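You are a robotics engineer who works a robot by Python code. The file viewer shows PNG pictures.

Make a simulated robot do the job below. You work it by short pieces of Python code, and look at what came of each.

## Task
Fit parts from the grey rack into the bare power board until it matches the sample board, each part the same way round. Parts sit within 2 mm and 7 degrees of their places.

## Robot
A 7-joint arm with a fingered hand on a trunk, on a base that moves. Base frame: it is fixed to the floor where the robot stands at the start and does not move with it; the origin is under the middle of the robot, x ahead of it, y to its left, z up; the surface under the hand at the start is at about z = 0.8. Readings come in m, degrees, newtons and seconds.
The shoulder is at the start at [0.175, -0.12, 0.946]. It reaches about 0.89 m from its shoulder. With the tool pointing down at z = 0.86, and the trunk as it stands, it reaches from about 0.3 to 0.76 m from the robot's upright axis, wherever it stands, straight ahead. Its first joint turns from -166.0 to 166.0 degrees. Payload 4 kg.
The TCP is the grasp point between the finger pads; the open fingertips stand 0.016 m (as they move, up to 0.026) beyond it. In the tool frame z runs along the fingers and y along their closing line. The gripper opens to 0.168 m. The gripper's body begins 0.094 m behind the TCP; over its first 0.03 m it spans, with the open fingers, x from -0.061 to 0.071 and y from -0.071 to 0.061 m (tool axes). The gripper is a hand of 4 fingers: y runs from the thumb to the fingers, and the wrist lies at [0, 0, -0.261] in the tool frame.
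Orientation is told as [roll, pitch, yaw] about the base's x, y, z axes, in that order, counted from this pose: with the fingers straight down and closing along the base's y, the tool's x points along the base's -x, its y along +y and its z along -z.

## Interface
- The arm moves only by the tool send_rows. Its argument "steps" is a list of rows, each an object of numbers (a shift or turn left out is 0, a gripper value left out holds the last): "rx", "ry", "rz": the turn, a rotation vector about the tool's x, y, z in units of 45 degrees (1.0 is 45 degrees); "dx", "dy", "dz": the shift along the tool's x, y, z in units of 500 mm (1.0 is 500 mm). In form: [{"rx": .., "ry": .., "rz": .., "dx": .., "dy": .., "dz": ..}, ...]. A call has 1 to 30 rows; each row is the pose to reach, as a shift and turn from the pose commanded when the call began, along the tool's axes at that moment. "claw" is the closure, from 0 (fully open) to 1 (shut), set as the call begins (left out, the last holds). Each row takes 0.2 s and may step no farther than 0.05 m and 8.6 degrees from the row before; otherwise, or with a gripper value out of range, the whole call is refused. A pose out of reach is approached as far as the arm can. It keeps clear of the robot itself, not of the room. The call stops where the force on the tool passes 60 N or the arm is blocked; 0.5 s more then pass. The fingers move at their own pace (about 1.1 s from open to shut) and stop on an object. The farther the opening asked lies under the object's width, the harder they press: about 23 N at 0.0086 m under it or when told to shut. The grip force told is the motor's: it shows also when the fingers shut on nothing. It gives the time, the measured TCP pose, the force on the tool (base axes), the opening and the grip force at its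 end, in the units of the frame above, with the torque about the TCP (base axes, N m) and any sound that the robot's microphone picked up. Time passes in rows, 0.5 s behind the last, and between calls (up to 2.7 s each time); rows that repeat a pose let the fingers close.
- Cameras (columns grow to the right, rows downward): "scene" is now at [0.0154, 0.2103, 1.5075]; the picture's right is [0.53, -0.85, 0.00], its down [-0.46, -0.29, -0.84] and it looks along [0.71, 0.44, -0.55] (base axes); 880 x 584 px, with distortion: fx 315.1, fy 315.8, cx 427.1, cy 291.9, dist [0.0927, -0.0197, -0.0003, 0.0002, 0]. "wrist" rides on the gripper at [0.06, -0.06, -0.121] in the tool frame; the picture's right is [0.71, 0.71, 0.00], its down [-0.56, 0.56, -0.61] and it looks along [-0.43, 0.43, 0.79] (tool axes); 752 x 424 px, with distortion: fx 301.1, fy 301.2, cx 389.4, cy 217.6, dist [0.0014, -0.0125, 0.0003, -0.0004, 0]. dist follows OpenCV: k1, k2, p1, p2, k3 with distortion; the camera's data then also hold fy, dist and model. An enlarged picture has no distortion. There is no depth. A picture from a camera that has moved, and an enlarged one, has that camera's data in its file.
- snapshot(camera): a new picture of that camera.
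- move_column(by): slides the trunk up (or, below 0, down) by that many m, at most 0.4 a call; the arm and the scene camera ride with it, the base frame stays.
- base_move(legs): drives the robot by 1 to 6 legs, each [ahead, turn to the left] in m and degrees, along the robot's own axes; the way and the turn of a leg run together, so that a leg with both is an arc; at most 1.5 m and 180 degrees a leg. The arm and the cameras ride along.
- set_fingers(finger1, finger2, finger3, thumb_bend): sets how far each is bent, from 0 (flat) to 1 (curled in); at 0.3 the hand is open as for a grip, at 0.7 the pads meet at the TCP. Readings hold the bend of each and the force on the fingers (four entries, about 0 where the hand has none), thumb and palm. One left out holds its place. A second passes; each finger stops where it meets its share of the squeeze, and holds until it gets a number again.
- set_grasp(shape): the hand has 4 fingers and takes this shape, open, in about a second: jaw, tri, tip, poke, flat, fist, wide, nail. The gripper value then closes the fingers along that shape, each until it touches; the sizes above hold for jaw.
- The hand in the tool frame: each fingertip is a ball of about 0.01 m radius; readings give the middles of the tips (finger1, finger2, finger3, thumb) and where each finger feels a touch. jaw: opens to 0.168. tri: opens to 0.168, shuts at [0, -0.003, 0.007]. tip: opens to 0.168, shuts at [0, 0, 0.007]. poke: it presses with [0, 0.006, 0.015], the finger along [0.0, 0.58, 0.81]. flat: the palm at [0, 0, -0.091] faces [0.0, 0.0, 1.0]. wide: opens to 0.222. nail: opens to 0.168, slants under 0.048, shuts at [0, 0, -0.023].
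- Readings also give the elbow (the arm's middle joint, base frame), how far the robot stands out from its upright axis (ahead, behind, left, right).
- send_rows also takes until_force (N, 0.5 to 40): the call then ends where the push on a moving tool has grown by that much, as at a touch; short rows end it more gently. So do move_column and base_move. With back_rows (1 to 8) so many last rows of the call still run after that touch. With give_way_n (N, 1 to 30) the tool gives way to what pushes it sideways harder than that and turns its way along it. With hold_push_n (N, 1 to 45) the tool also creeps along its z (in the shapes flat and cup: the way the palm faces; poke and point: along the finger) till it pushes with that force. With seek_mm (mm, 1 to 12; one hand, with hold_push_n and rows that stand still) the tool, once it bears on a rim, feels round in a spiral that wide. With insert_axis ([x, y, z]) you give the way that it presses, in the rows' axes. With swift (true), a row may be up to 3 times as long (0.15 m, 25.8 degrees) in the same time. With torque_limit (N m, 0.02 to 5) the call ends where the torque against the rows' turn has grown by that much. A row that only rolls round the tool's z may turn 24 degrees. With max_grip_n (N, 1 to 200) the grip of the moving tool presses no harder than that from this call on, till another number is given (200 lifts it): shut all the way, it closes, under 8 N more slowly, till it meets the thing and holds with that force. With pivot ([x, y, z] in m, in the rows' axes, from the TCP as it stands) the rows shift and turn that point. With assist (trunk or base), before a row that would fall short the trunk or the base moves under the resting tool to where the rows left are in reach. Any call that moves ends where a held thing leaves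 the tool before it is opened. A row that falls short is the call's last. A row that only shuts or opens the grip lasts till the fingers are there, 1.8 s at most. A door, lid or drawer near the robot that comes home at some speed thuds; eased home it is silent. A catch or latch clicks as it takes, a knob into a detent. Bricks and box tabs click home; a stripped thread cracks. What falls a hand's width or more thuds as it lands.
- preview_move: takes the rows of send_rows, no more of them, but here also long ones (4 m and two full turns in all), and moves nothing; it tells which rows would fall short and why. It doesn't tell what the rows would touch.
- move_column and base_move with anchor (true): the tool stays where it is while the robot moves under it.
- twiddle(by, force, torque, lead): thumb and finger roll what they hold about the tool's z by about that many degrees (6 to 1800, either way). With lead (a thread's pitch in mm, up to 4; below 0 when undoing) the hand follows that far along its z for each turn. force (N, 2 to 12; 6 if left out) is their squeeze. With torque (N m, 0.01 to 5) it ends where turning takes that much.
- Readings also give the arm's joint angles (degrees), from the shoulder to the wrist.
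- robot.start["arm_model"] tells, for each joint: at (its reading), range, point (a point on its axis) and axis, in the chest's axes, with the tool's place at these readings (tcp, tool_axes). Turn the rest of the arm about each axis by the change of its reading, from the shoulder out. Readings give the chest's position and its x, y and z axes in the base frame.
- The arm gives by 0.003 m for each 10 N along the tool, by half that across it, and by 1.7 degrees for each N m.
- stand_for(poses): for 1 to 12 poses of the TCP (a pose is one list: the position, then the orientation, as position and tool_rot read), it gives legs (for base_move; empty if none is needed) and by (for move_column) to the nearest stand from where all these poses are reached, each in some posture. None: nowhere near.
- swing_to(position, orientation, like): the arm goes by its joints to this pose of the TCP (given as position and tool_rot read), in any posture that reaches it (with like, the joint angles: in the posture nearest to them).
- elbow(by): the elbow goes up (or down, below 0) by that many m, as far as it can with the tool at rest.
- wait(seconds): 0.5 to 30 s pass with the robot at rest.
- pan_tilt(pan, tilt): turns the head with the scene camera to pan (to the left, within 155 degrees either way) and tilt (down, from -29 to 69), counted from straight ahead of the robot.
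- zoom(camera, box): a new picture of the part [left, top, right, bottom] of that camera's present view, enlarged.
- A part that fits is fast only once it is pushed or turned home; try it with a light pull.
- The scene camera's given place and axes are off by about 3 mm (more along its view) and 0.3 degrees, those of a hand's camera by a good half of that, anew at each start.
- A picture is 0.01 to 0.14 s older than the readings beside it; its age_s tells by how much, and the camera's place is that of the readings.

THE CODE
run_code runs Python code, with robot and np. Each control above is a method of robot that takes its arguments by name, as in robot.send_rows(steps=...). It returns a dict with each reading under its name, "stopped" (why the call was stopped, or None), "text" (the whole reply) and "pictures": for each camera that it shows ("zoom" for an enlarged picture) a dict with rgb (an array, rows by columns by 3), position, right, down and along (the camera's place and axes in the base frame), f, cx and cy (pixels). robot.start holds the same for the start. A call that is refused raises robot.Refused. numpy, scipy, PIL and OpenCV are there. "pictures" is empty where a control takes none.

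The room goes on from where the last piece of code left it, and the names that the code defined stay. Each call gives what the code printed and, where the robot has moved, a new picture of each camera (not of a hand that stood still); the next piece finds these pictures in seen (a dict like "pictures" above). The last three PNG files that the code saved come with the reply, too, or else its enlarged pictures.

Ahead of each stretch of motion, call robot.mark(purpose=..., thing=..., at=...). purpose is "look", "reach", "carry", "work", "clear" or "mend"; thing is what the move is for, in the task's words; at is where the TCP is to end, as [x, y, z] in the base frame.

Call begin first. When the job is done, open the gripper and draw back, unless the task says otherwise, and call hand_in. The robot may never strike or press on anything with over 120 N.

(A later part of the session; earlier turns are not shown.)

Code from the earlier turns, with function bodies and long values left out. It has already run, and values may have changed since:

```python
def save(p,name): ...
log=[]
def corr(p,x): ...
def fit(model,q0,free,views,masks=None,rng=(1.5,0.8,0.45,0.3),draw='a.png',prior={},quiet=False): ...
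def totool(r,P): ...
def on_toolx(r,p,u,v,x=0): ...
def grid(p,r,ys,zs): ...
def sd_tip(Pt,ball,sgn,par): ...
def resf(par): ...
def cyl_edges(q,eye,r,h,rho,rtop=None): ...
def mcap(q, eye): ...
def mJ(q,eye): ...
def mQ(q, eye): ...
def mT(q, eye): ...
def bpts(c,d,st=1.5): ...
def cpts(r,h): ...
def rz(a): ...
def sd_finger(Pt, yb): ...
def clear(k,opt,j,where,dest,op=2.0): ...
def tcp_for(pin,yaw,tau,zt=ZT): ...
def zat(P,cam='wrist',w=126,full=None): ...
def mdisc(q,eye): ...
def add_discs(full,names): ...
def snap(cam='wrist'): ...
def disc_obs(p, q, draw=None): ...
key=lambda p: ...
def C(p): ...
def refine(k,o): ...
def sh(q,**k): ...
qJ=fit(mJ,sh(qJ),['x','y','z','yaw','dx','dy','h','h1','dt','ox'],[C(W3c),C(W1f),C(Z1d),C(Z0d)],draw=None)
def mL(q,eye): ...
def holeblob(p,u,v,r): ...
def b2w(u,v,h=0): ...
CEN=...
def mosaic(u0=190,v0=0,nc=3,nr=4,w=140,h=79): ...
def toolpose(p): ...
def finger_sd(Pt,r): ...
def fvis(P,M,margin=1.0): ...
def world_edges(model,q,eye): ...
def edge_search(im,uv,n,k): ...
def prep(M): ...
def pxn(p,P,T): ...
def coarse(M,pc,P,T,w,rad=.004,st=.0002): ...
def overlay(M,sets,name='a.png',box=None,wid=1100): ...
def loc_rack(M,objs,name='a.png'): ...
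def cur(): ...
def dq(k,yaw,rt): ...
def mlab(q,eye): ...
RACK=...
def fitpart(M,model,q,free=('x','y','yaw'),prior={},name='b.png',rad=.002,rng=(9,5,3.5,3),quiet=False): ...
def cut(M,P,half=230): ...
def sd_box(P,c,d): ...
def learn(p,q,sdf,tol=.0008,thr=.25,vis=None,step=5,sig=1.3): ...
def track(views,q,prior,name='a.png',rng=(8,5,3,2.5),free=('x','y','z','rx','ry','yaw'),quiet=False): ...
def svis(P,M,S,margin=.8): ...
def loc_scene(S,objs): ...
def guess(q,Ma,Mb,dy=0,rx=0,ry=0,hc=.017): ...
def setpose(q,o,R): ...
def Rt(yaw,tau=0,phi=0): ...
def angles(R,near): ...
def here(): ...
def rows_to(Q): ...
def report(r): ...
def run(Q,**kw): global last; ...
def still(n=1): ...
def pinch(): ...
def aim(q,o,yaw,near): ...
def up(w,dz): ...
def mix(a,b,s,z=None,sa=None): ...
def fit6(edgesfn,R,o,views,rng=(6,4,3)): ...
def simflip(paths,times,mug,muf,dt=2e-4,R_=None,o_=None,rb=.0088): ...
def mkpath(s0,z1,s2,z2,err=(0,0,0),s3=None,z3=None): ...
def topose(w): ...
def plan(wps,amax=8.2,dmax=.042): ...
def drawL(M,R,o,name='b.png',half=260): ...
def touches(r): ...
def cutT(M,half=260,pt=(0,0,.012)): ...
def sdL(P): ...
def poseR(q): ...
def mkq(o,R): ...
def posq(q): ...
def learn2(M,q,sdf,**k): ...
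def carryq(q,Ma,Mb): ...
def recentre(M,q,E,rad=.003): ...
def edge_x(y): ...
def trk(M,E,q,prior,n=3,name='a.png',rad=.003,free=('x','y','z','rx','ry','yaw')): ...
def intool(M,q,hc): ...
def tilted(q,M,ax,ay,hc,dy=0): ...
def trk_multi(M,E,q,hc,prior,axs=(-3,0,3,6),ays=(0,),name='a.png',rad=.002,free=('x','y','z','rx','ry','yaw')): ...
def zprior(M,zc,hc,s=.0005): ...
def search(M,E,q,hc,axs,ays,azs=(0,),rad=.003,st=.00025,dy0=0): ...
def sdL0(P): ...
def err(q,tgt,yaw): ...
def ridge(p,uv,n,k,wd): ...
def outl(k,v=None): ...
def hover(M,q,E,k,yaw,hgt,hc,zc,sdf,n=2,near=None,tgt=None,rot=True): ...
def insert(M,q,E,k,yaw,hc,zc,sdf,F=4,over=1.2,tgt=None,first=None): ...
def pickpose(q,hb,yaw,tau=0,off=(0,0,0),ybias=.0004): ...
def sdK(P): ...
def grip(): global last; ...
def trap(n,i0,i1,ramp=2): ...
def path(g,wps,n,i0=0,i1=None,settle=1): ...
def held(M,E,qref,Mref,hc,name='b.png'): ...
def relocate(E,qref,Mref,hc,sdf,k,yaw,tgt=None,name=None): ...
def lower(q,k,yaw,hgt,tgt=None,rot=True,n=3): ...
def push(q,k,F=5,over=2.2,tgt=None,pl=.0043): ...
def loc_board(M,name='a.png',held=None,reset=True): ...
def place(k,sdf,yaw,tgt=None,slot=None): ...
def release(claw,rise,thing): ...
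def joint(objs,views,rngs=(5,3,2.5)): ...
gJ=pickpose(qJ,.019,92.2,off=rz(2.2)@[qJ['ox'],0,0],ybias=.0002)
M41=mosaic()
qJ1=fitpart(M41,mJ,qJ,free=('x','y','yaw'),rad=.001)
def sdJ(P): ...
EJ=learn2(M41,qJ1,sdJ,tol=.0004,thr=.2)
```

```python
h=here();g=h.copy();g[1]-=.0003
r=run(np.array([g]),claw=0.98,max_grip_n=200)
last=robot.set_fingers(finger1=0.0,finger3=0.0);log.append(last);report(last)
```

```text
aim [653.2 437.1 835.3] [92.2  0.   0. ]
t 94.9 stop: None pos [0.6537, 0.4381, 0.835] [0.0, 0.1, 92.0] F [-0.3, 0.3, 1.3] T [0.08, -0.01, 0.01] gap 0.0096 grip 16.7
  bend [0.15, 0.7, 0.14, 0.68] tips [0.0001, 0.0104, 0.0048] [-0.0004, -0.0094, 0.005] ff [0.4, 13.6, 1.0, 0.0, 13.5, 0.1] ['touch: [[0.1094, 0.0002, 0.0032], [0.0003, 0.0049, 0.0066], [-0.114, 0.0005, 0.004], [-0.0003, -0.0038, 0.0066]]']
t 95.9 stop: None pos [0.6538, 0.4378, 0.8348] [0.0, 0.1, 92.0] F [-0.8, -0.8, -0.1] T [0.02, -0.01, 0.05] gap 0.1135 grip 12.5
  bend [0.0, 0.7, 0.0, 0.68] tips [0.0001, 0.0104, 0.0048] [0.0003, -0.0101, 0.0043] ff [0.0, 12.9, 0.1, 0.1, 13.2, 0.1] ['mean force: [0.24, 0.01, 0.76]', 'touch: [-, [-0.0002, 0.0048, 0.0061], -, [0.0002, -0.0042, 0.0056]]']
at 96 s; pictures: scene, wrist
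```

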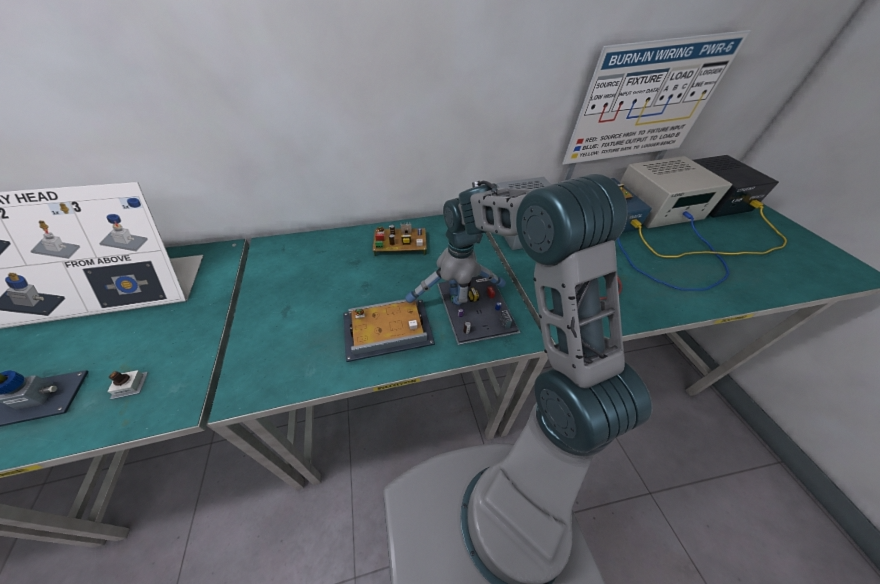

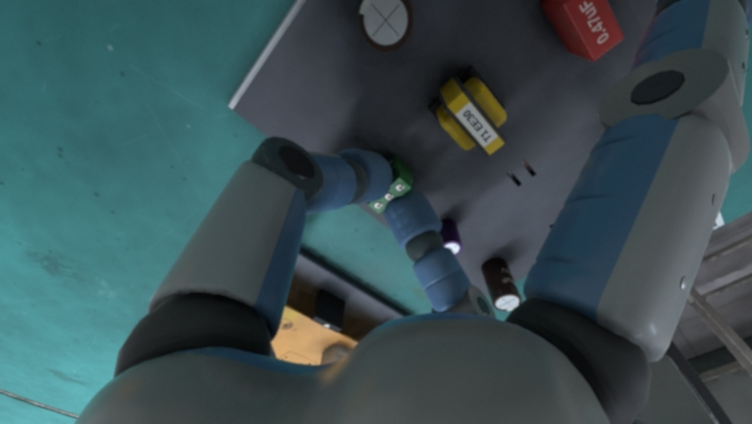

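```python
M42=mosaic();loc_rack(M42,[RACK[k] for k in RACK if k!='J1'],name=None)
q=trk(M42,EJ,qJ1,lambda q:(q['z']-qJ1['z'])/.0002,rad=.001)
intool(M42,q,.019);save(cutT(M42,330),'c.png');qJ2=q
```

```text
located: shift [-1.38 -1.76 -0.4 ] rot [-0.   -0.17  0.02] sd [0.18 0.13 0.13] n 89 med px 0.21 TCP [653.25 437.35 835.77]
track {'x': (652.58, 0.1), 'y': (437.47, 0.09), 'z': (809.72, 0.16), 'rx': (-0.18, 0.17), 'ry': (1.16, 0.2), 'yaw': (1.85, 0.18)} n [290] med px 0.26
in tool: centre [-0.19  0.28  7.05] up axis (deg) [-0.13 -1.27]
at 96 s; pictures: a.png, c.png
```

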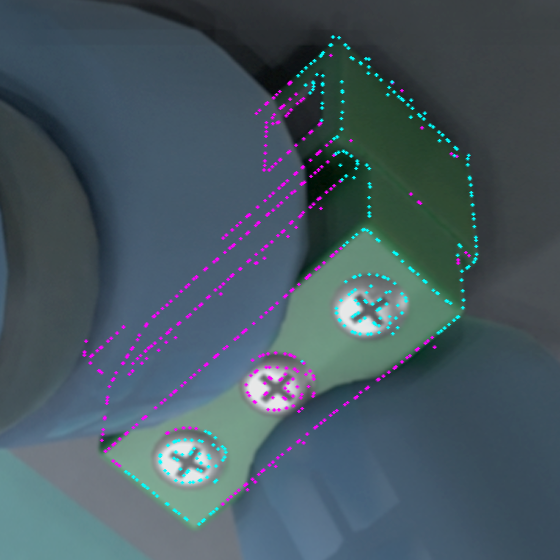

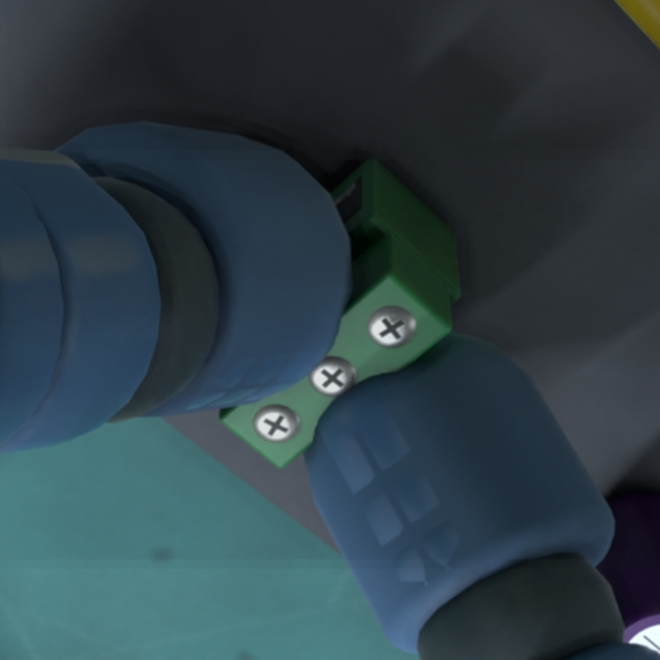

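```python
for r in log[-24:]:
    t=[l for l in r['text'].split('\n') if l.startswith('touch')]
    print(r['time'],r['bend'],r['finger_gap'],r['fingertips'][1],r['fingertips'][3],t)
print(log[-1]['text'])
save(zat(np.array([.6535,.437,.825]),cam='scene',w=50),'a.png')
```

```text
58.2 [0.05, 0.67, 0.05, 0.67] 0.0112 [0.0002, 0.0159, 0.0075] [0.0003, -0.015, 0.0066] []
59.1 [0.0, 0.68, 0.0, 0.69] 0.1136 [0.0004, 0.013, 0.0083] [-0.0004, -0.0122, 0.0068] ['touch: [-, [-0.0003, 0.0061, 0.0084], -, [-0.0003, -0.0043, 0.0072]]']
59.8 [0.09, 0.68, 0.07, 0.69] 0.0017 [0.0004, 0.0118, 0.0076] [0.0001, -0.0107, 0.0056] ['touch: [-, [0.0003, 0.0059, 0.0085], -, [-0.0005, -0.0044, 0.0066]]']
60.7 [0.0, 0.68, 0.0, 0.69] 0.1133 [0.0004, 0.0118, 0.0076] [0.0001, -0.0107, 0.0056] ['touch: [-, [0.0003, 0.0067, 0.0079], -, [0.0, -0.0033, 0.0067]]']
61.8 [0.0, 0.68, 0.0, 0.69] 0.1133 [0.0004, 0.0118, 0.0076] [0.0002, -0.012, 0.0064] ['touch: [-, [0.0002, 0.0056, 0.0078], -, [-0.0003, -0.0037, 0.007]]']
64.7 [0.0, 0.68, 0.0, 0.69] 0.1133 [0.0004, 0.0118, 0.0076] [0.0002, -0.0108, 0.0059] ['touch: [-, [0.0004, 0.0059, 0.008], -, [0.0005, -0.0042, 0.0065]]']
65.5 [0.0, 0.68, 0.0, 0.69] 0.1133 [0.0004, 0.0118, 0.0076] [0.0002, -0.0108, 0.0059] ['touch: [-, [0.0002, 0.0058, 0.0073], -, [0.0, -0.0037, 0.0064]]']
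66.2 [0.0, 0.68, 0.0, 0.69] 0.1133 [0.0004, 0.0118, 0.0076] [0.0002, -0.0108, 0.0059] ['touch: [-, [-0.0002, 0.0058, 0.0084], -, [-0.0002, -0.004, 0.0066]]']
68.3 [0.0, 0.68, 0.0, 0.69] 0.1133 [0.0004, 0.0118, 0.0076] [0.0002, -0.0108, 0.0059] ['touch: [-, [-0.0004, 0.0055, 0.0086], -, [-0.0006, -0.0032, 0.0068]]']
69.2 [0.0, 0.68, 0.0, 0.69] 0.1133 [0.0004, 0.0118, 0.0076] [0.0002, -0.0108, 0.0059] ['touch: [-, [-0.0003, 0.0058, 0.0079], -, [0.0005, -0.0032, 0.0071]]']
70.7 [0.05, 0.65, 0.04, 0.64] 0.024 [-0.0003, 0.0209, 0.0067] [0.0006, -0.0215, 0.0067] []
74.0 [0.05, 0.65, 0.04, 0.64] 0.024 [-0.0003, 0.0209, 0.0067] [0.0006, -0.0215, 0.0067] []
75.6 [0.05, 0.65, 0.04, 0.64] 0.024 [-0.0003, 0.0209, 0.0067] [0.0006, -0.0215, 0.0067] []
76.9 [0.13, 0.68, 0.13, 0.67] 0.0126 [-0.0004, 0.0149, 0.0059] [0.0004, -0.0136, 0.0058] ['touch: [-, [0.0006, 0.0081, 0.0061], -, [0.0001, -0.007, 0.007]]']
77.9 [0.03, 0.68, 0.0, 0.67] 0.1129 [-0.0009, 0.0143, 0.0054] [0.0004, -0.0136, 0.0058] ['touch: [-, [-0.0009, 0.0083, 0.0062], -, [-0.0001, -0.0075, 0.0057]]']
79.2 [0.05, 0.68, 0.0, 0.67] 0.1111 [-0.0009, 0.0143, 0.0054] [0.0004, -0.0136, 0.0058] ['touch: [-, [-0.0002, 0.0082, 0.0063], -, [0.001, -0.0062, 0.0056]]']
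84.6 [0.05, 0.68, 0.0, 0.67] 0.1111 [-0.0009, 0.0143, 0.0054] [0.0004, -0.0136, 0.0058] ['touch: [-, [-0.0006, 0.0074, 0.0059], -, [0.0004, -0.008, 0.0059]]']
85.7 [0.05, 0.68, 0.0, 0.67] 0.1111 [-0.0009, 0.0143, 0.0054] [0.0004, -0.0136, 0.0058] ['touch: [-, [-0.0005, 0.0076, 0.0055], -, [-0.0001, -0.008, 0.0062]]']
87.8 [0.05, 0.68, 0.0, 0.67] 0.1111 [-0.0009, 0.0143, 0.0054] [0.0004, -0.0136, 0.0058] ['touch: [-, [0.0, 0.0075, 0.0058], -, [0.0003, -0.0079, 0.0065]]']
89.8 [0.05, 0.66, 0.04, 0.65] 0.0199 [-0.0005, 0.0189, 0.0064] [0.0005, -0.0187, 0.0065] []
92.0 [0.05, 0.66, 0.04, 0.65] 0.0199 [-0.0005, 0.0189, 0.0064] [0.0005, -0.0187, 0.0065] []
93.6 [0.05, 0.66, 0.04, 0.65] 0.0199 [-0.0005, 0.0189, 0.0064] [0.0005, -0.0187, 0.0065] []
94.9 [0.15, 0.7, 0.14, 0.68] 0.0096 [0.0001, 0.0104, 0.0048] [-0.0004, -0.0094, 0.005] ['touch: [[0.1094, 0.0002, 0.0032], [0.0003, 0.0049, 0.0066], [-0.114, 0.0005, 0.004], [-0.0003, -0.0038, 0.0066]]']
95.9 [0.0, 0.7, 0.0, 0.68] 0.1135 [0.0001, 0.0104, 0.0048] [0.0003, -0.0101, 0.0043] ['touch: [-, [-0.0002, 0.0048, 0.0061], -, [0.0002, -0.0042, 0.0056]]']
time: 95.9
position: [0.6538, 0.4378, 0.8348]
tool_rot: [0.0, 0.1, 92.0]
ft_force: [-0.8, -0.8, -0.1]
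mean force: [0.24, 0.01, 0.76]
ft_torque: [0.02, -0.01, 0.05]
finger_gap: 0.1135
gripper_force: 12.5
shape: fingers
bend: [0.0, 0.7, 0.0, 0.68]
finger forces: [0.0, 12.9, 0.1, 0.1, 13.2, 0.1]
fingertips: [[0.127, 0.0004, -0.0148], [0.0001, 0.0104, 0.0048], [-0.126, 0.0, -0.0149], [0.0003, -0.0101, 0.0043]]
touch: [-, [-0.0002, 0.0048, 0.0061], -, [0.0002, -0.0042, 0.0056]]
joint angles: [51.5, -63.2, 26.8, 100.4, 0.2, 52.8, -168.9]
elbow: [0.408, 0.3809, 1.2421]
trunk travel left (down, up): [-0.507, 0.083]
robot x, y, heading: [0.0982, 0.4717, 1.6]
stands out: [0.64, 0.255, 0.267, 0.267]
chest position: [0.0974, 0.4733, 1.0223]
chest axes: [[0.9996, 0.0277, -0.0001], [-0.0277, 0.9996, 0.0], [0.0001, 0.0, 1.0]]
head pan, tilt: [-12.1, 48.1]
at 96 s; pictures: a.png
```

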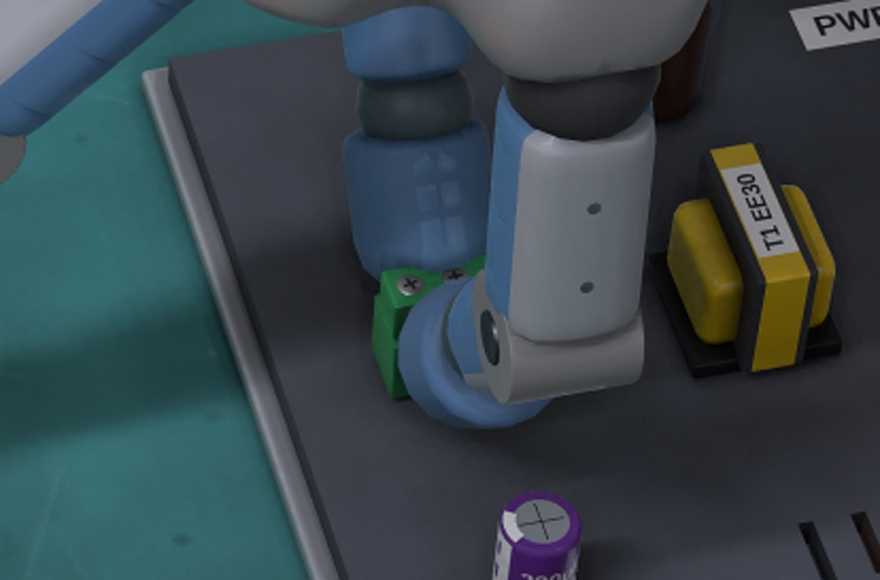

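```python
robot.mark(purpose='carry',thing='terminal block J1',at=[float(v) for v in b2w(*CEN['J1'],26)])
r=run(np.vstack([plan([(up(here(),.0035),3)])]))
```

```text
rows 3 max step mm 1.7 deg 0.0
aim [653.2 437.3 839.3] [92.2  0.   0. ]
t 96.9 stop: None pos [0.653, 0.4395, 0.8392] [-0.1, 0.1, 92.0] F [-0.6, 0.1, 0.3] T [0.0, 0.0, 0.0] gap 0.1135 grip 13.0
  bend [0.0, 0.7, 0.0, 0.68] tips [0.0001, 0.0104, 0.0048] [0.0003, -0.0101, 0.0043] ff [0.0, 13.1, 0.1, 0.0, 13.1, 0.0] ['touch: [-, [-0.0001, 0.0048, 0.0063], -, [0.0003, -0.0042, 0.0059]]']
at 97 s; pictures: scene, wrist
```

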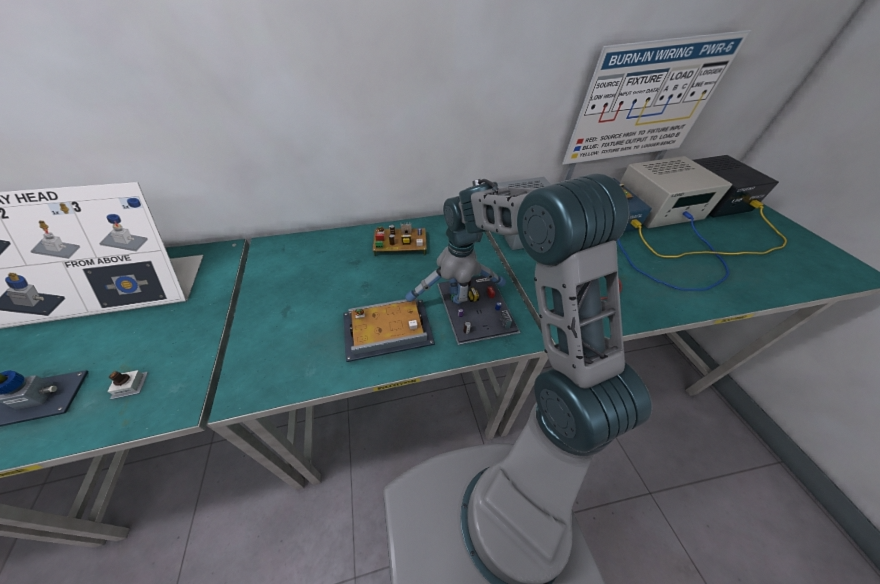

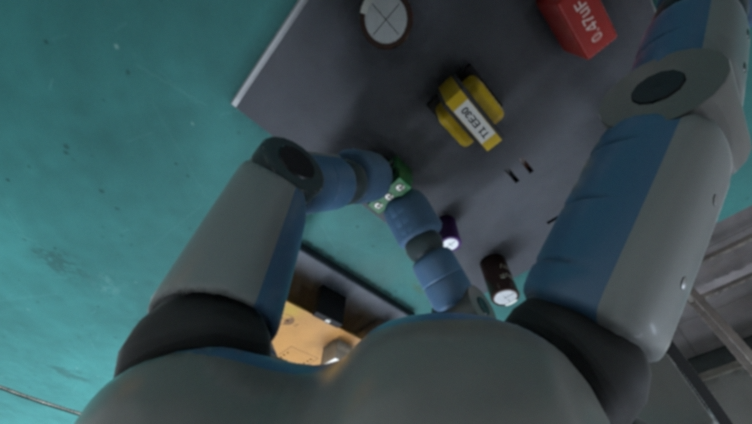

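```python
M43=mosaic();loc_rack(M43,[RACK[k] for k in RACK if k!='J1'],name=None)
EJ2=learn2(M42,qJ2,sdJ,tol=.0004,thr=.2)
q=trk(M43,EJ,carryq(qJ2,M42,M43),lambda q:0*q['x'],rad=.001)
intool(M43,q,.019);qJ3=q
save(np.hstack([cutT(M42,230),cutT(M43,230)]),'c.png')
d=np.abs(cutT(M42,230).astype(int)-cutT(M43,230)).clip(0,60)*4;save(d.astype(np.uint8),'b.png')
```

```text
located: shift [-0.17 -1.37 -0.35] rot [-0.07 -0.1   0.01] sd [0.17 0.2  0.13] n 98 med px 0.28 TCP [653.29 437.27 839.63]
track {'x': (652.99, 0.12), 'y': (437.04, 0.11), 'z': (814.44, 0.23), 'rx': (0.1, 0.17), 'ry': (0.06, 0.21), 'yaw': (-0.07, 0.17)} n [270] med px 0.24
in tool: centre [ 0.2  -0.1   6.19] up axis (deg) [-0.03 -1.33]
at 97 s; pictures: a.png, c.png, b.png
```

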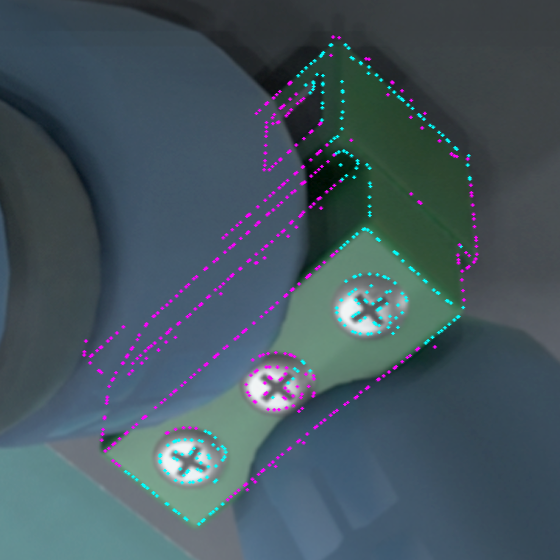

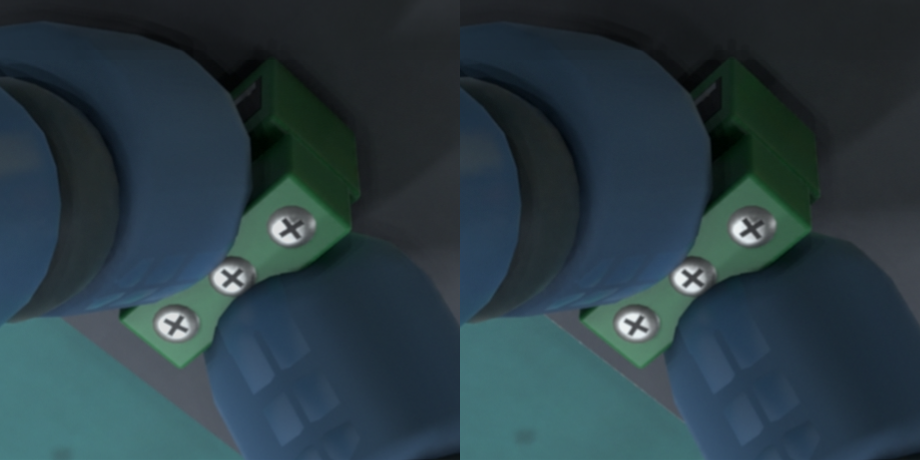

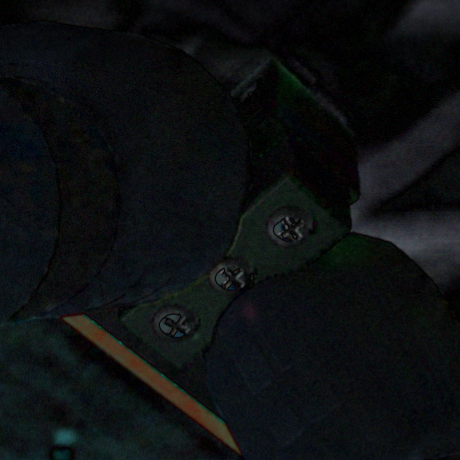

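```python
qJ3=trk(M43,EJ,qJ3,zprior(M43,.0067,.019,s=.00003),rad=0,name=None);intool(M43,qJ3,.019)
g=aim(qJ3,b2w(*CEN['J1'],10),-177.8,-87.8);print(g*[1e3,1e3,1e3,1,1,1])
Q=path(g,[(2,0.0,.858),(5,.05,.890),(13,.52,.900),(22,.97,.892),(25,1,.876)],28,i0=2,i1=26)
pv=robot.preview_move(steps=rows_to(Q));print(pv['text'][:600])
```

```text
track {'x': (652.79, 0.07), 'y': (437.28, 0.06), 'z': (813.93, 0.03), 'rx': (0.14, 0.17), 'ry': (-0.07, 0.21), 'yaw': (-0.09, 0.18)} n [260] med px 0.23
in tool: centre [-0.03  0.13  6.7 ] up axis (deg) [ 0.02 -1.2 ]
[560.0634 695.7597 866.5972 -87.3868  -0.0128   1.1176]
rows 29 step mm 19.2 deg 8.2
every row is in reach
fingertips at the last pose, as now bent (base frame): [[0.555, 0.824, 0.881], [0.571, 0.698, 0.861], [0.566, 0.572, 0.881], [0.549, 0.697, 0.861]]
at 97 s; pictures: scene, wrist
```

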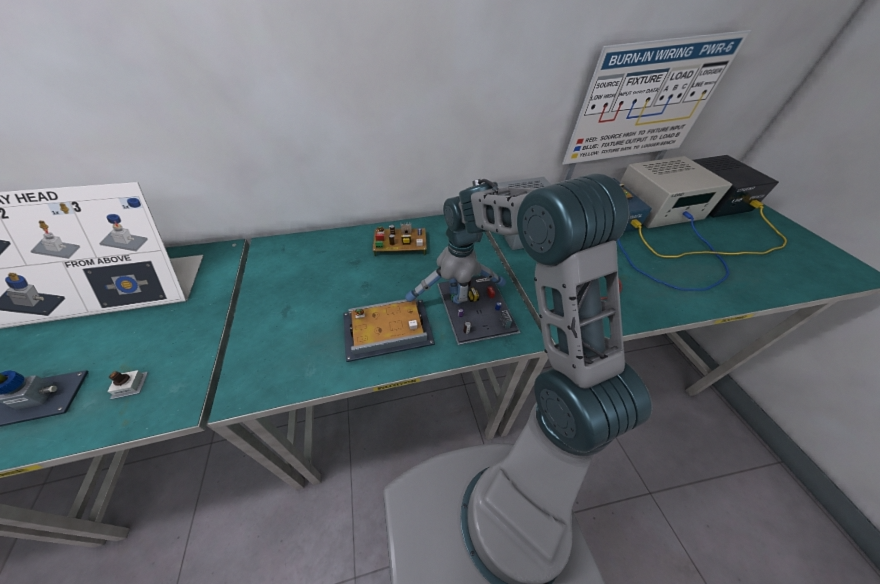

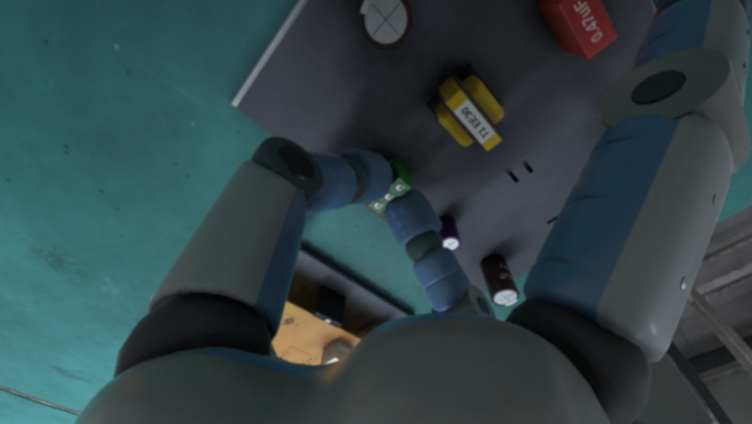

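```python
r=run(Q)
```

```text
aim [560.1 695.8 866.6] [-87.4  -0.    1.1]
t 103.0 stop: None pos [0.5597, 0.6981, 0.8662] [-1.4, -0.1, -87.7] F [-0.9, -0.2, 0.2] T [-0.02, 0.0, -0.02] gap 0.1135 grip 12.7
  bend [0.0, 0.7, 0.0, 0.68] tips [0.0001, 0.0104, 0.0048] [0.0003, -0.0101, 0.0043] ff [0.0, 13.0, 0.1, 0.0, 13.0, 0.0] ['touch: [-, [-0.0004, 0.0049, 0.0057], -, [-0.0004, -0.0035, 0.0058]]']
at 103 s; pictures: scene, wrist
```

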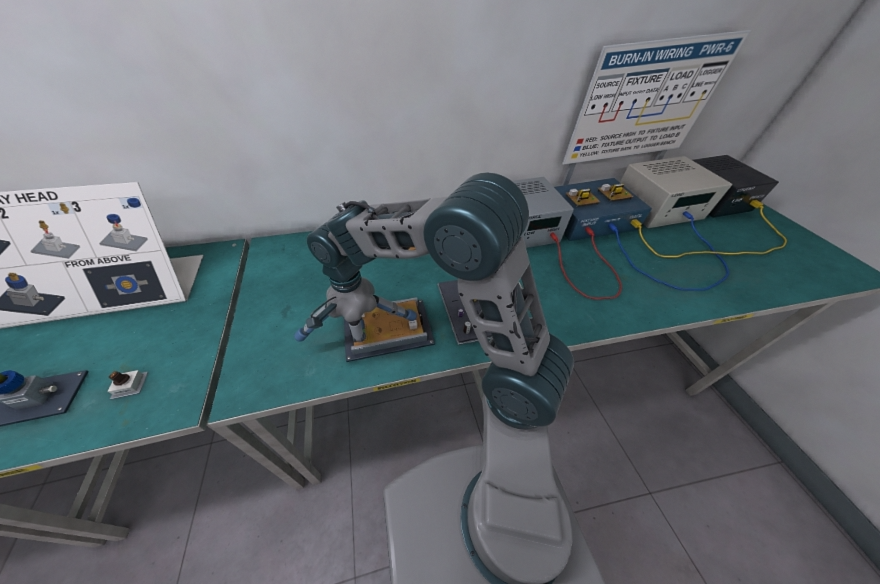

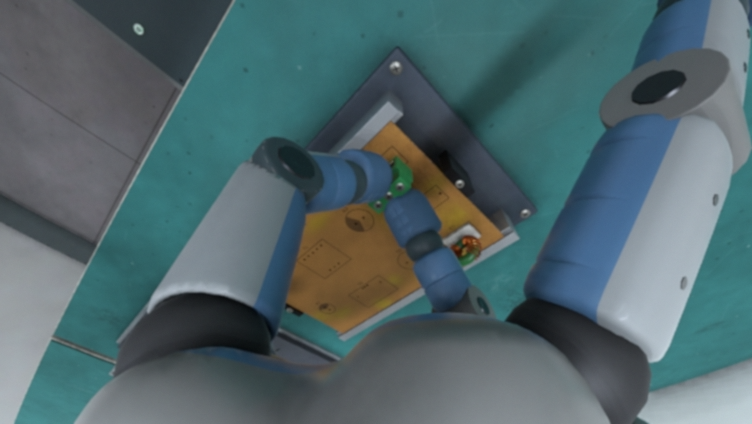

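```python
M44,q=relocate(EJ,qJ3,M43,.019,sdJ,'J1',-177.8,name='a.png')
save(zat(b2w(*CEN['J1'],8),cam='scene',w=50),'c.png')
```

```text
board: rot [-0.03  0.14 -0.17] sd at part [0.06 0.04 0.13] holes 14 / 14 lines 120 / 120 med px 0.25 TCP [561.82 697.71 866.49] [-87.42  -0.13   1.35]
track {'x': (561.74, 0.03), 'y': (697.59, 0.03)} n [197] med px 0.31
  moved in hand [-0.01 -0.02  0.  ]
pin centre minus target mm [1.67 1.85 5.59] yaw err 0.21 lean [0.15 0.16]
  body over board 9.89
at 103 s; pictures: a.png, b.png, c.png
```

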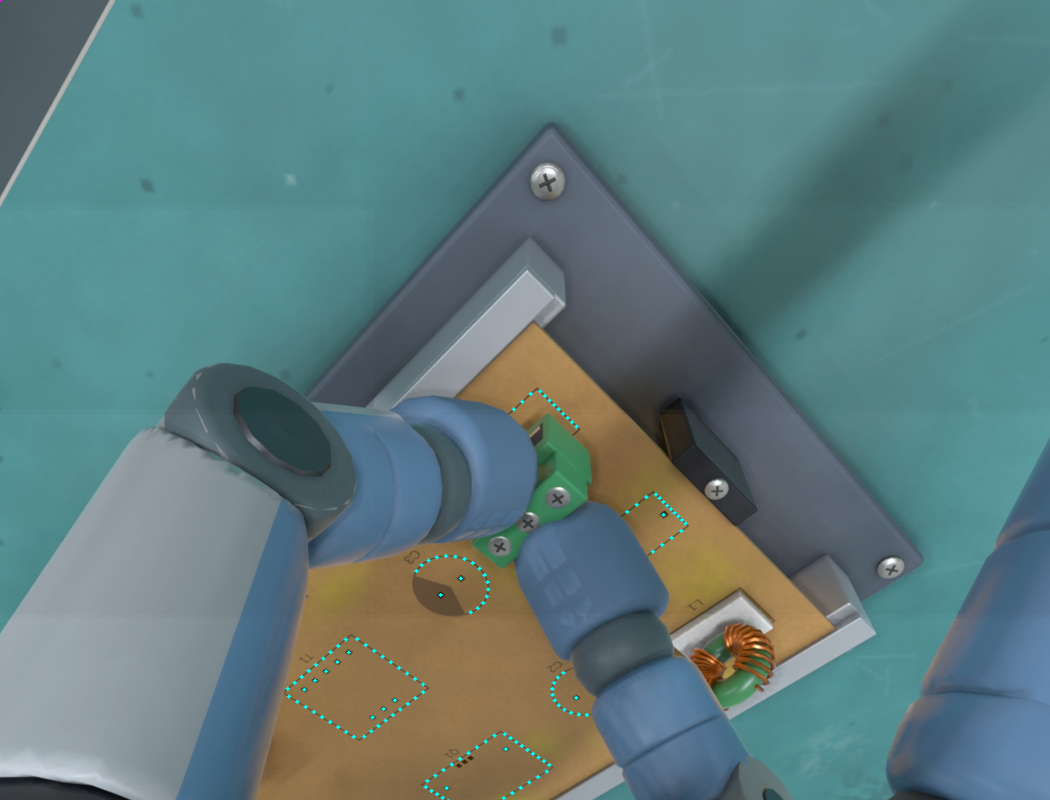

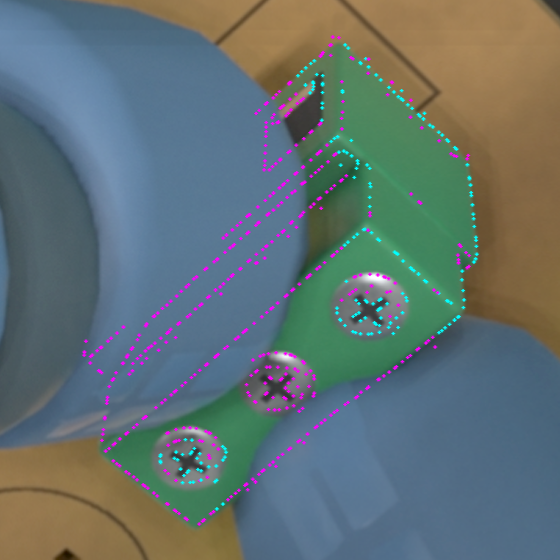

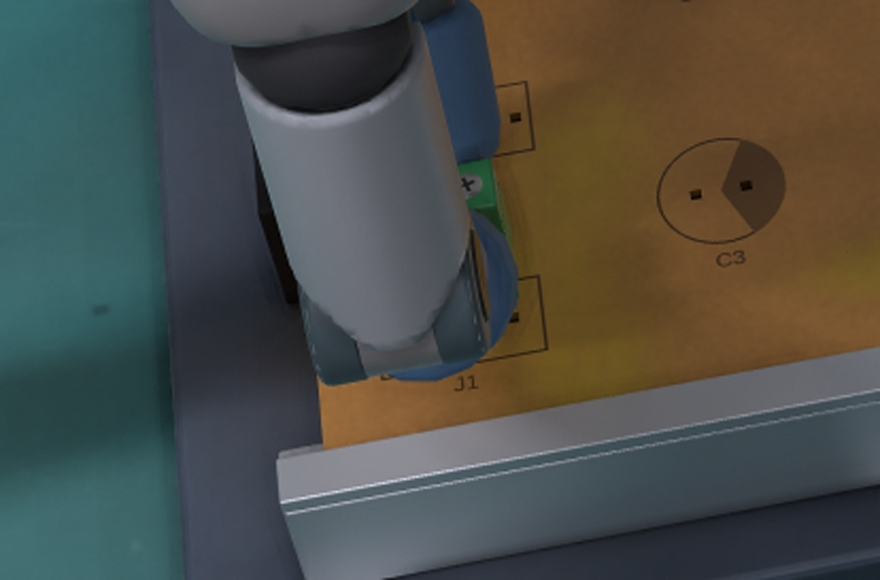

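```python
r=lower(q,'J1',-177.8,5.6)
```

```text
rows 3 max step mm 2.4 deg 0.1
aim [560.1 695.8 862.2] [-87.6   0.1   1. ]
t 103.8 stop: None pos [0.5595, 0.6958, 0.862] [-0.8, 0.2, -87.7] F [-0.4, 0.8, 1.0] T [0.02, -0.03, 0.03] gap 0.1135 grip 12.9
  bend [0.0, 0.7, 0.0, 0.68] tips [0.0001, 0.0104, 0.0048] [0.0003, -0.0101, 0.0043] ff [0.0, 12.9, 0.0, 0.0, 13.2, 0.0] ['touch: [-, [-0.0002, 0.0054, 0.0056], -, [-0.0004, -0.0043, 0.0058]]']
at 104 s; pictures: scene, wrist
```

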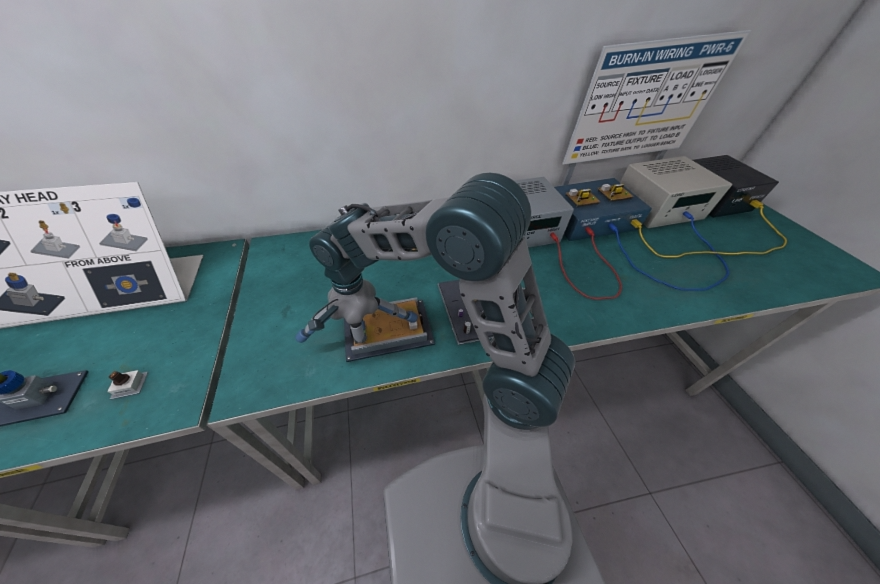

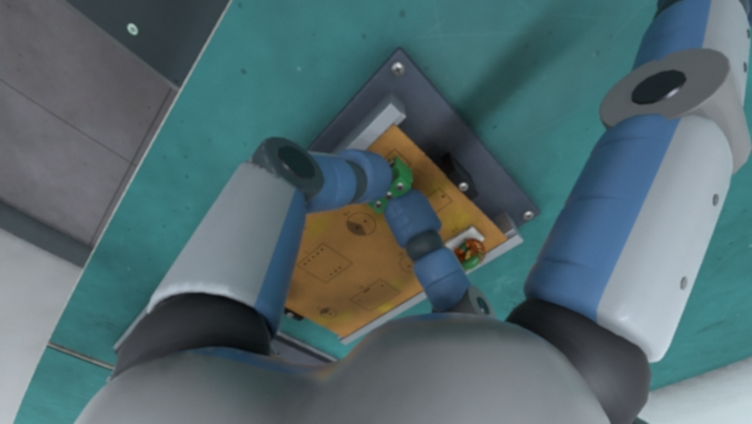

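```python
M45,q=relocate(EJ,qJ3,M43,.019,sdJ,'J1',-177.8,name=None)
```

```text
board: rot [-0.05  0.13 -0.12] sd at part [0.07 0.05 0.13] holes 14 / 14 lines 103 / 103 med px 0.25 TCP [560.69 696.31 862.37] [-87.49   0.21   0.78]
track {'x': (560.85, 0.03), 'y': (696.37, 0.03)} n [205] med px 0.33
  moved in hand [-0.01 -0.01  0.  ]
pin centre minus target mm [0.83 0.65 1.47] yaw err 0.14 lean [-0.41 -0.21]
  body over board 5.77
at 104 s; pictures: b.png
```

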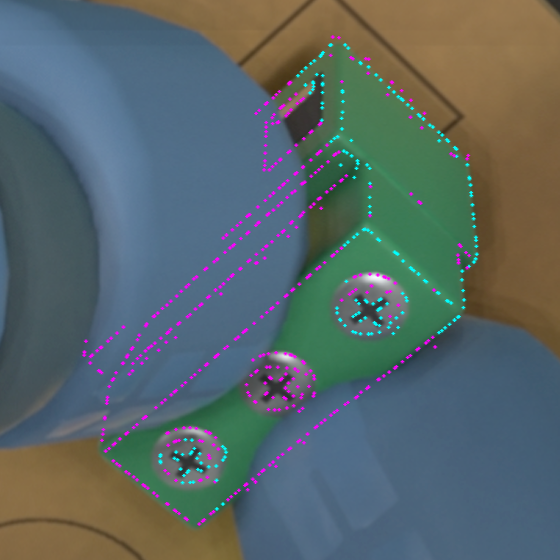

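```python
r=push(q,'J1',F=5)
```

```text
aim [559.9 695.7 854.4] [-87.6   0.1   1. ]
t 105.4 stop: stopped in row 5: the force on the tool changed by as much as was asked; the commanded pose now lies on the row's line, as far along as the tool got pos [0.5583, 0.6957, 0.8599] [-0.8, 0.2, -87.7] F [-0.9, 0.4, 1.7] T [-0.01, 0.01, 0.03] gap 0.1135 grip 13.5
  bend [0.0, 0.7, 0.0, 0.68] tips [0.0001, 0.0104, 0.0048] [0.0003, -0.0101, 0.0043] ff [0.1, 13.5, 0.0, 0.0, 13.7, 0.0] ['touch: [-, [-0.0005, 0.0049, 0.0062], -, [-0.0001, -0.0039, 0.0054]]', "stopped in row 5: the force on the tool changed by as much as was asked; the commanded pose now lies on the row's line, as far along as the tool got"]
at 105 s; pictures: scene, wrist
```

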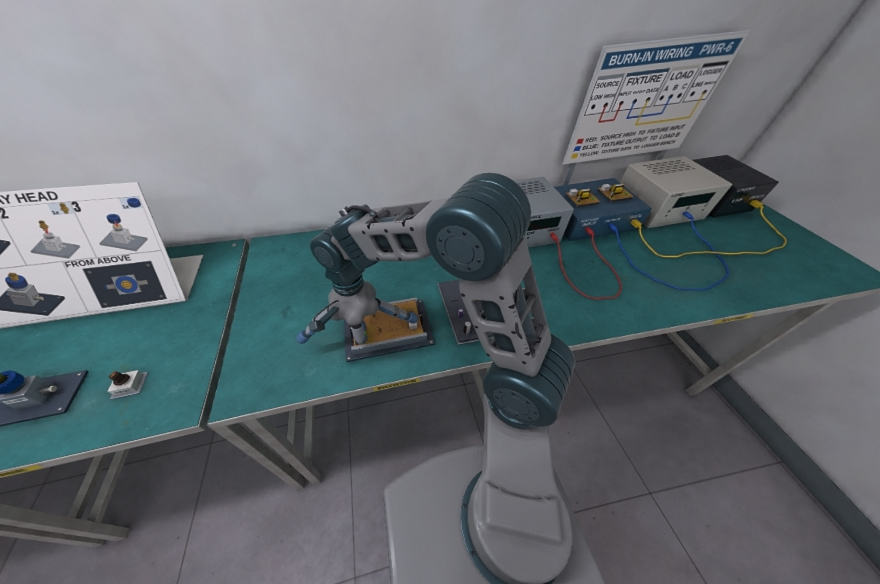

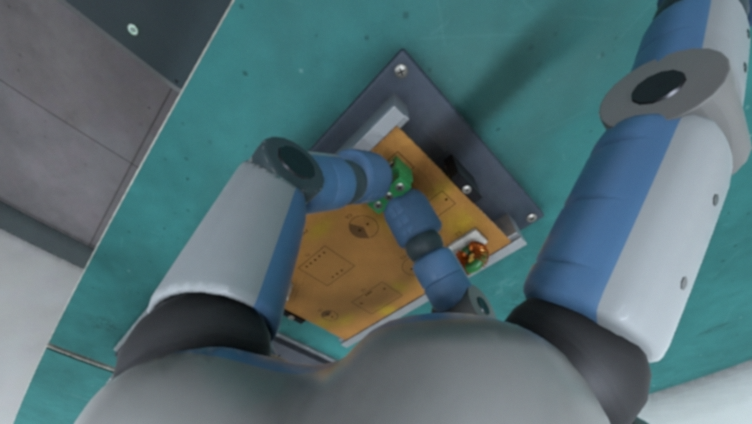

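```python
M46,q=relocate(EJ,qJ3,M43,.019,sdJ,'J1',-177.8,name=None)
save(zat(b2w(*CEN['J1'],8),cam='scene',w=50),'c.png')
```

```text
board: rot [-0.05  0.1  -0.16] sd at part [0.07 0.04 0.13] holes 12 / 12 lines 108 / 108 med px 0.21 TCP [559.27 695.4  860.12] [-87.46   0.24   0.8 ]
track {'x': (559.49, 0.03), 'y': (695.41, 0.03)} n [215] med px 0.38
  moved in hand [ 0.06 -0.07  0.  ]
pin centre minus target mm [-0.53 -0.31 -0.77] yaw err 0.17 lean [-0.39 -0.24]
  body over board 3.53
at 105 s; pictures: b.png, c.png
```

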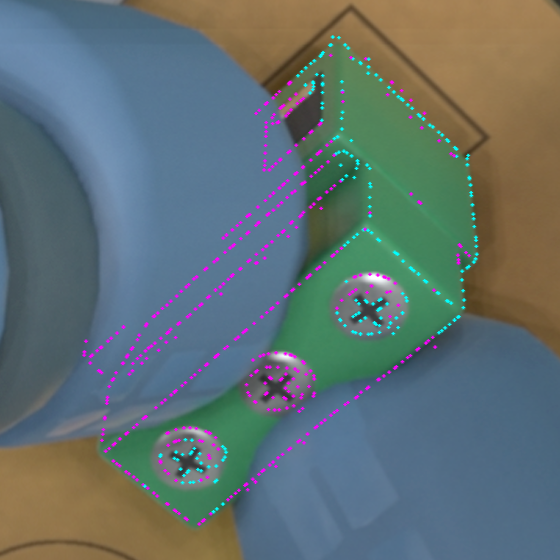

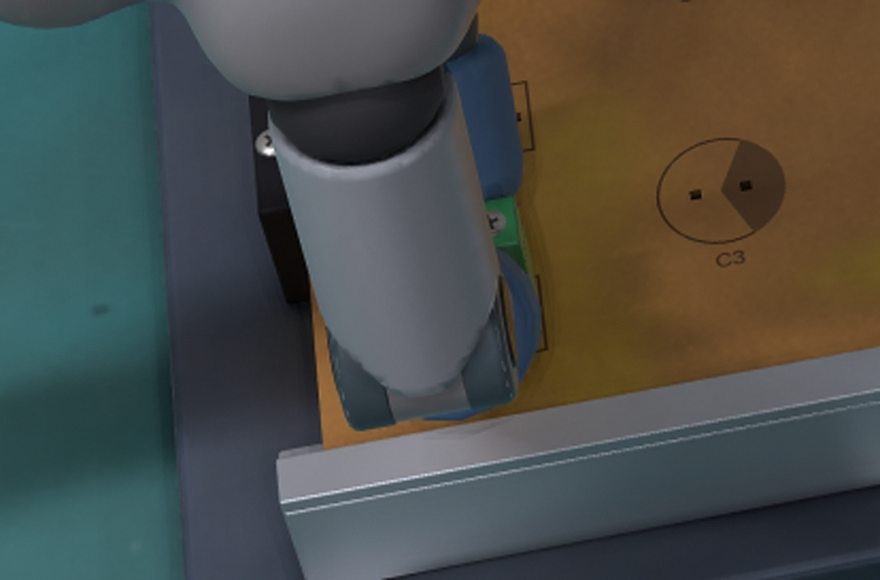

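```python
g=here();g[:3]+=[.00053,.00031,.0010]
r=run(np.array([up(here(),.0008),g,g]))
```

```text
aim [559.8 695.7 861.1] [-87.6   0.1   1. ]
t 106.1 stop: None pos [0.5595, 0.6946, 0.859] [-0.9, 0.2, -87.7] F [0.0, 0.2, 0.2] T [0.01, 0.03, -0.02] gap 0.1135 grip 13.6
  bend [0.0, 0.7, 0.0, 0.68] tips [0.0001, 0.0104, 0.0048] [0.0003, -0.0101, 0.0043] ff [0.0, 13.2, 0.0, 0.0, 13.7, 0.0] ['touch: [-, [-0.0004, 0.005, 0.0061], -, [0.0004, -0.0047, 0.0057]]']
at 106 s; pictures: scene, wrist
```

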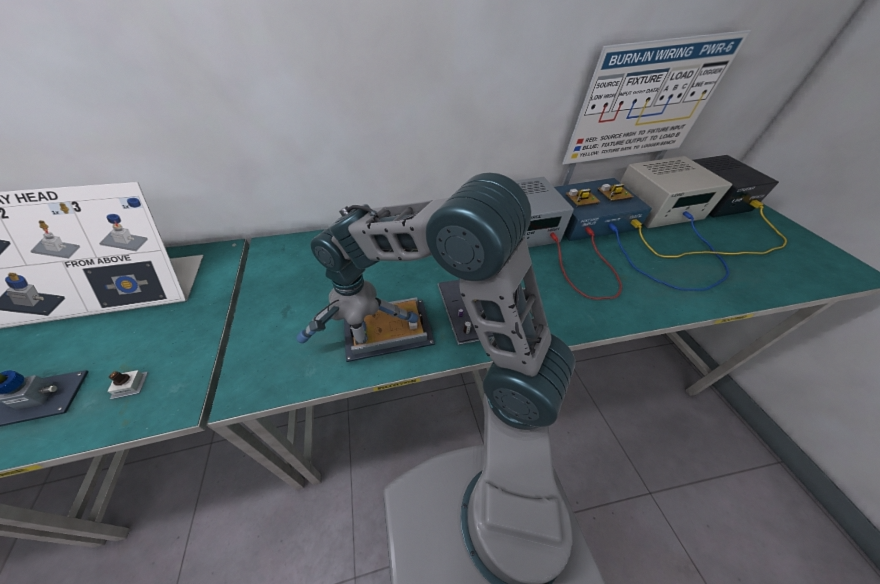

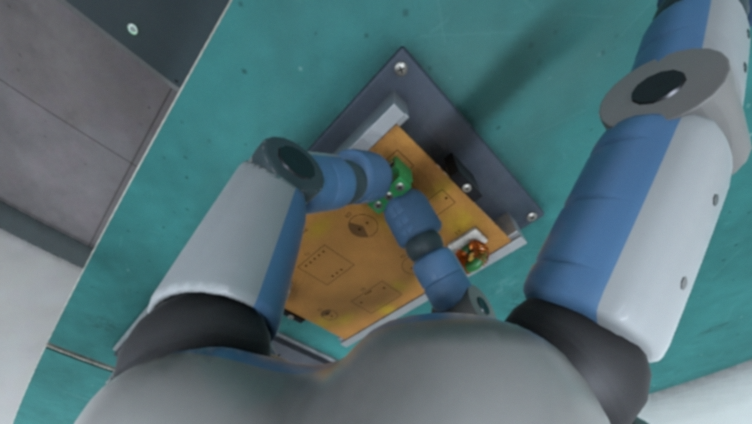

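```python
M47,q=relocate(EJ,qJ3,M43,.019,sdJ,'J1',-177.8,name=None)
```

```text
board: rot [-0.02  0.13 -0.17] sd at part [0.07 0.04 0.12] holes 12 / 13 lines 109 / 109 med px 0.23 TCP [560.15 694.89 860.04] [-87.48   0.21   0.82]
track {'x': (560.3, 0.03), 'y': (694.8, 0.03)} n [208] med px 0.38
  moved in hand [-0.01 -0.16  0.  ]
pin centre minus target mm [ 0.27 -0.91 -0.86] yaw err 0.15 lean [-0.37 -0.21]
  body over board 3.44
at 106 s; pictures: b.png
```

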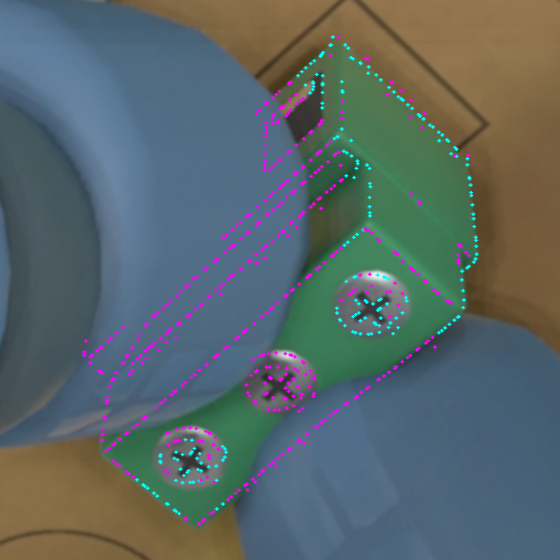

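```python
qq=trk(M47,EJ,q,zprior(M47,.0067,.019,s=.0002),rad=0,name=None);intool(M47,qq,.019);err(qq,b2w(*CEN['J1']),-177.8)
h=here();e=(b2w(*CEN['J1'])-(posq(q)+poseR(q)@[0,0,-.0036]))[:2];print(e*1e3)
Q=np.array([h+np.r_[e*s,0,0,0,0] for s in (.3,.55,.8,1.0,1.2,1.35,1.35,1.35,1.35)])
r=run(Q,hold_push_n=2.5)
```

```text
track {'x': (560.24, 0.1), 'y': (694.69, 0.08), 'z': (834.51, 0.18), 'rx': (-1.02, 0.19), 'ry': (-0.08, 0.24), 'yaw': (-0.3, 0.23)} n [217] med px 0.33
in tool: centre [0.05 0.03 6.54] up axis (deg) [ 1.04 -1.24]
pin centre minus target mm [ 0.22 -1.1  -0.69] yaw err -0.15 lean [-0.46  0.81]
[-0.2688  0.9145]
aim [559.8 696.1 860. ] [-87.6   0.1   1. ]
t 108.1 stop: None pos [0.5579, 0.6953, 0.8594] [-0.8, 0.2, -87.7] F [-0.6, 0.9, 3.0] T [-0.01, -0.01, 0.0] gap 0.1135 grip 13.8
  bend [0.0, 0.7, 0.0, 0.68] tips [0.0001, 0.0104, 0.0048] [0.0003, -0.0101, 0.0043] ff [0.0, 14.1, 0.0, 0.1, 13.8, 0.0] ['mean force: [0.16, -0.24, 2.84]', 'touch: [-, [0.0001, 0.0049, 0.0065], -, [-0.0002, -0.0042, 0.0062]]']
at 108 s; pictures: scene, wrist
```

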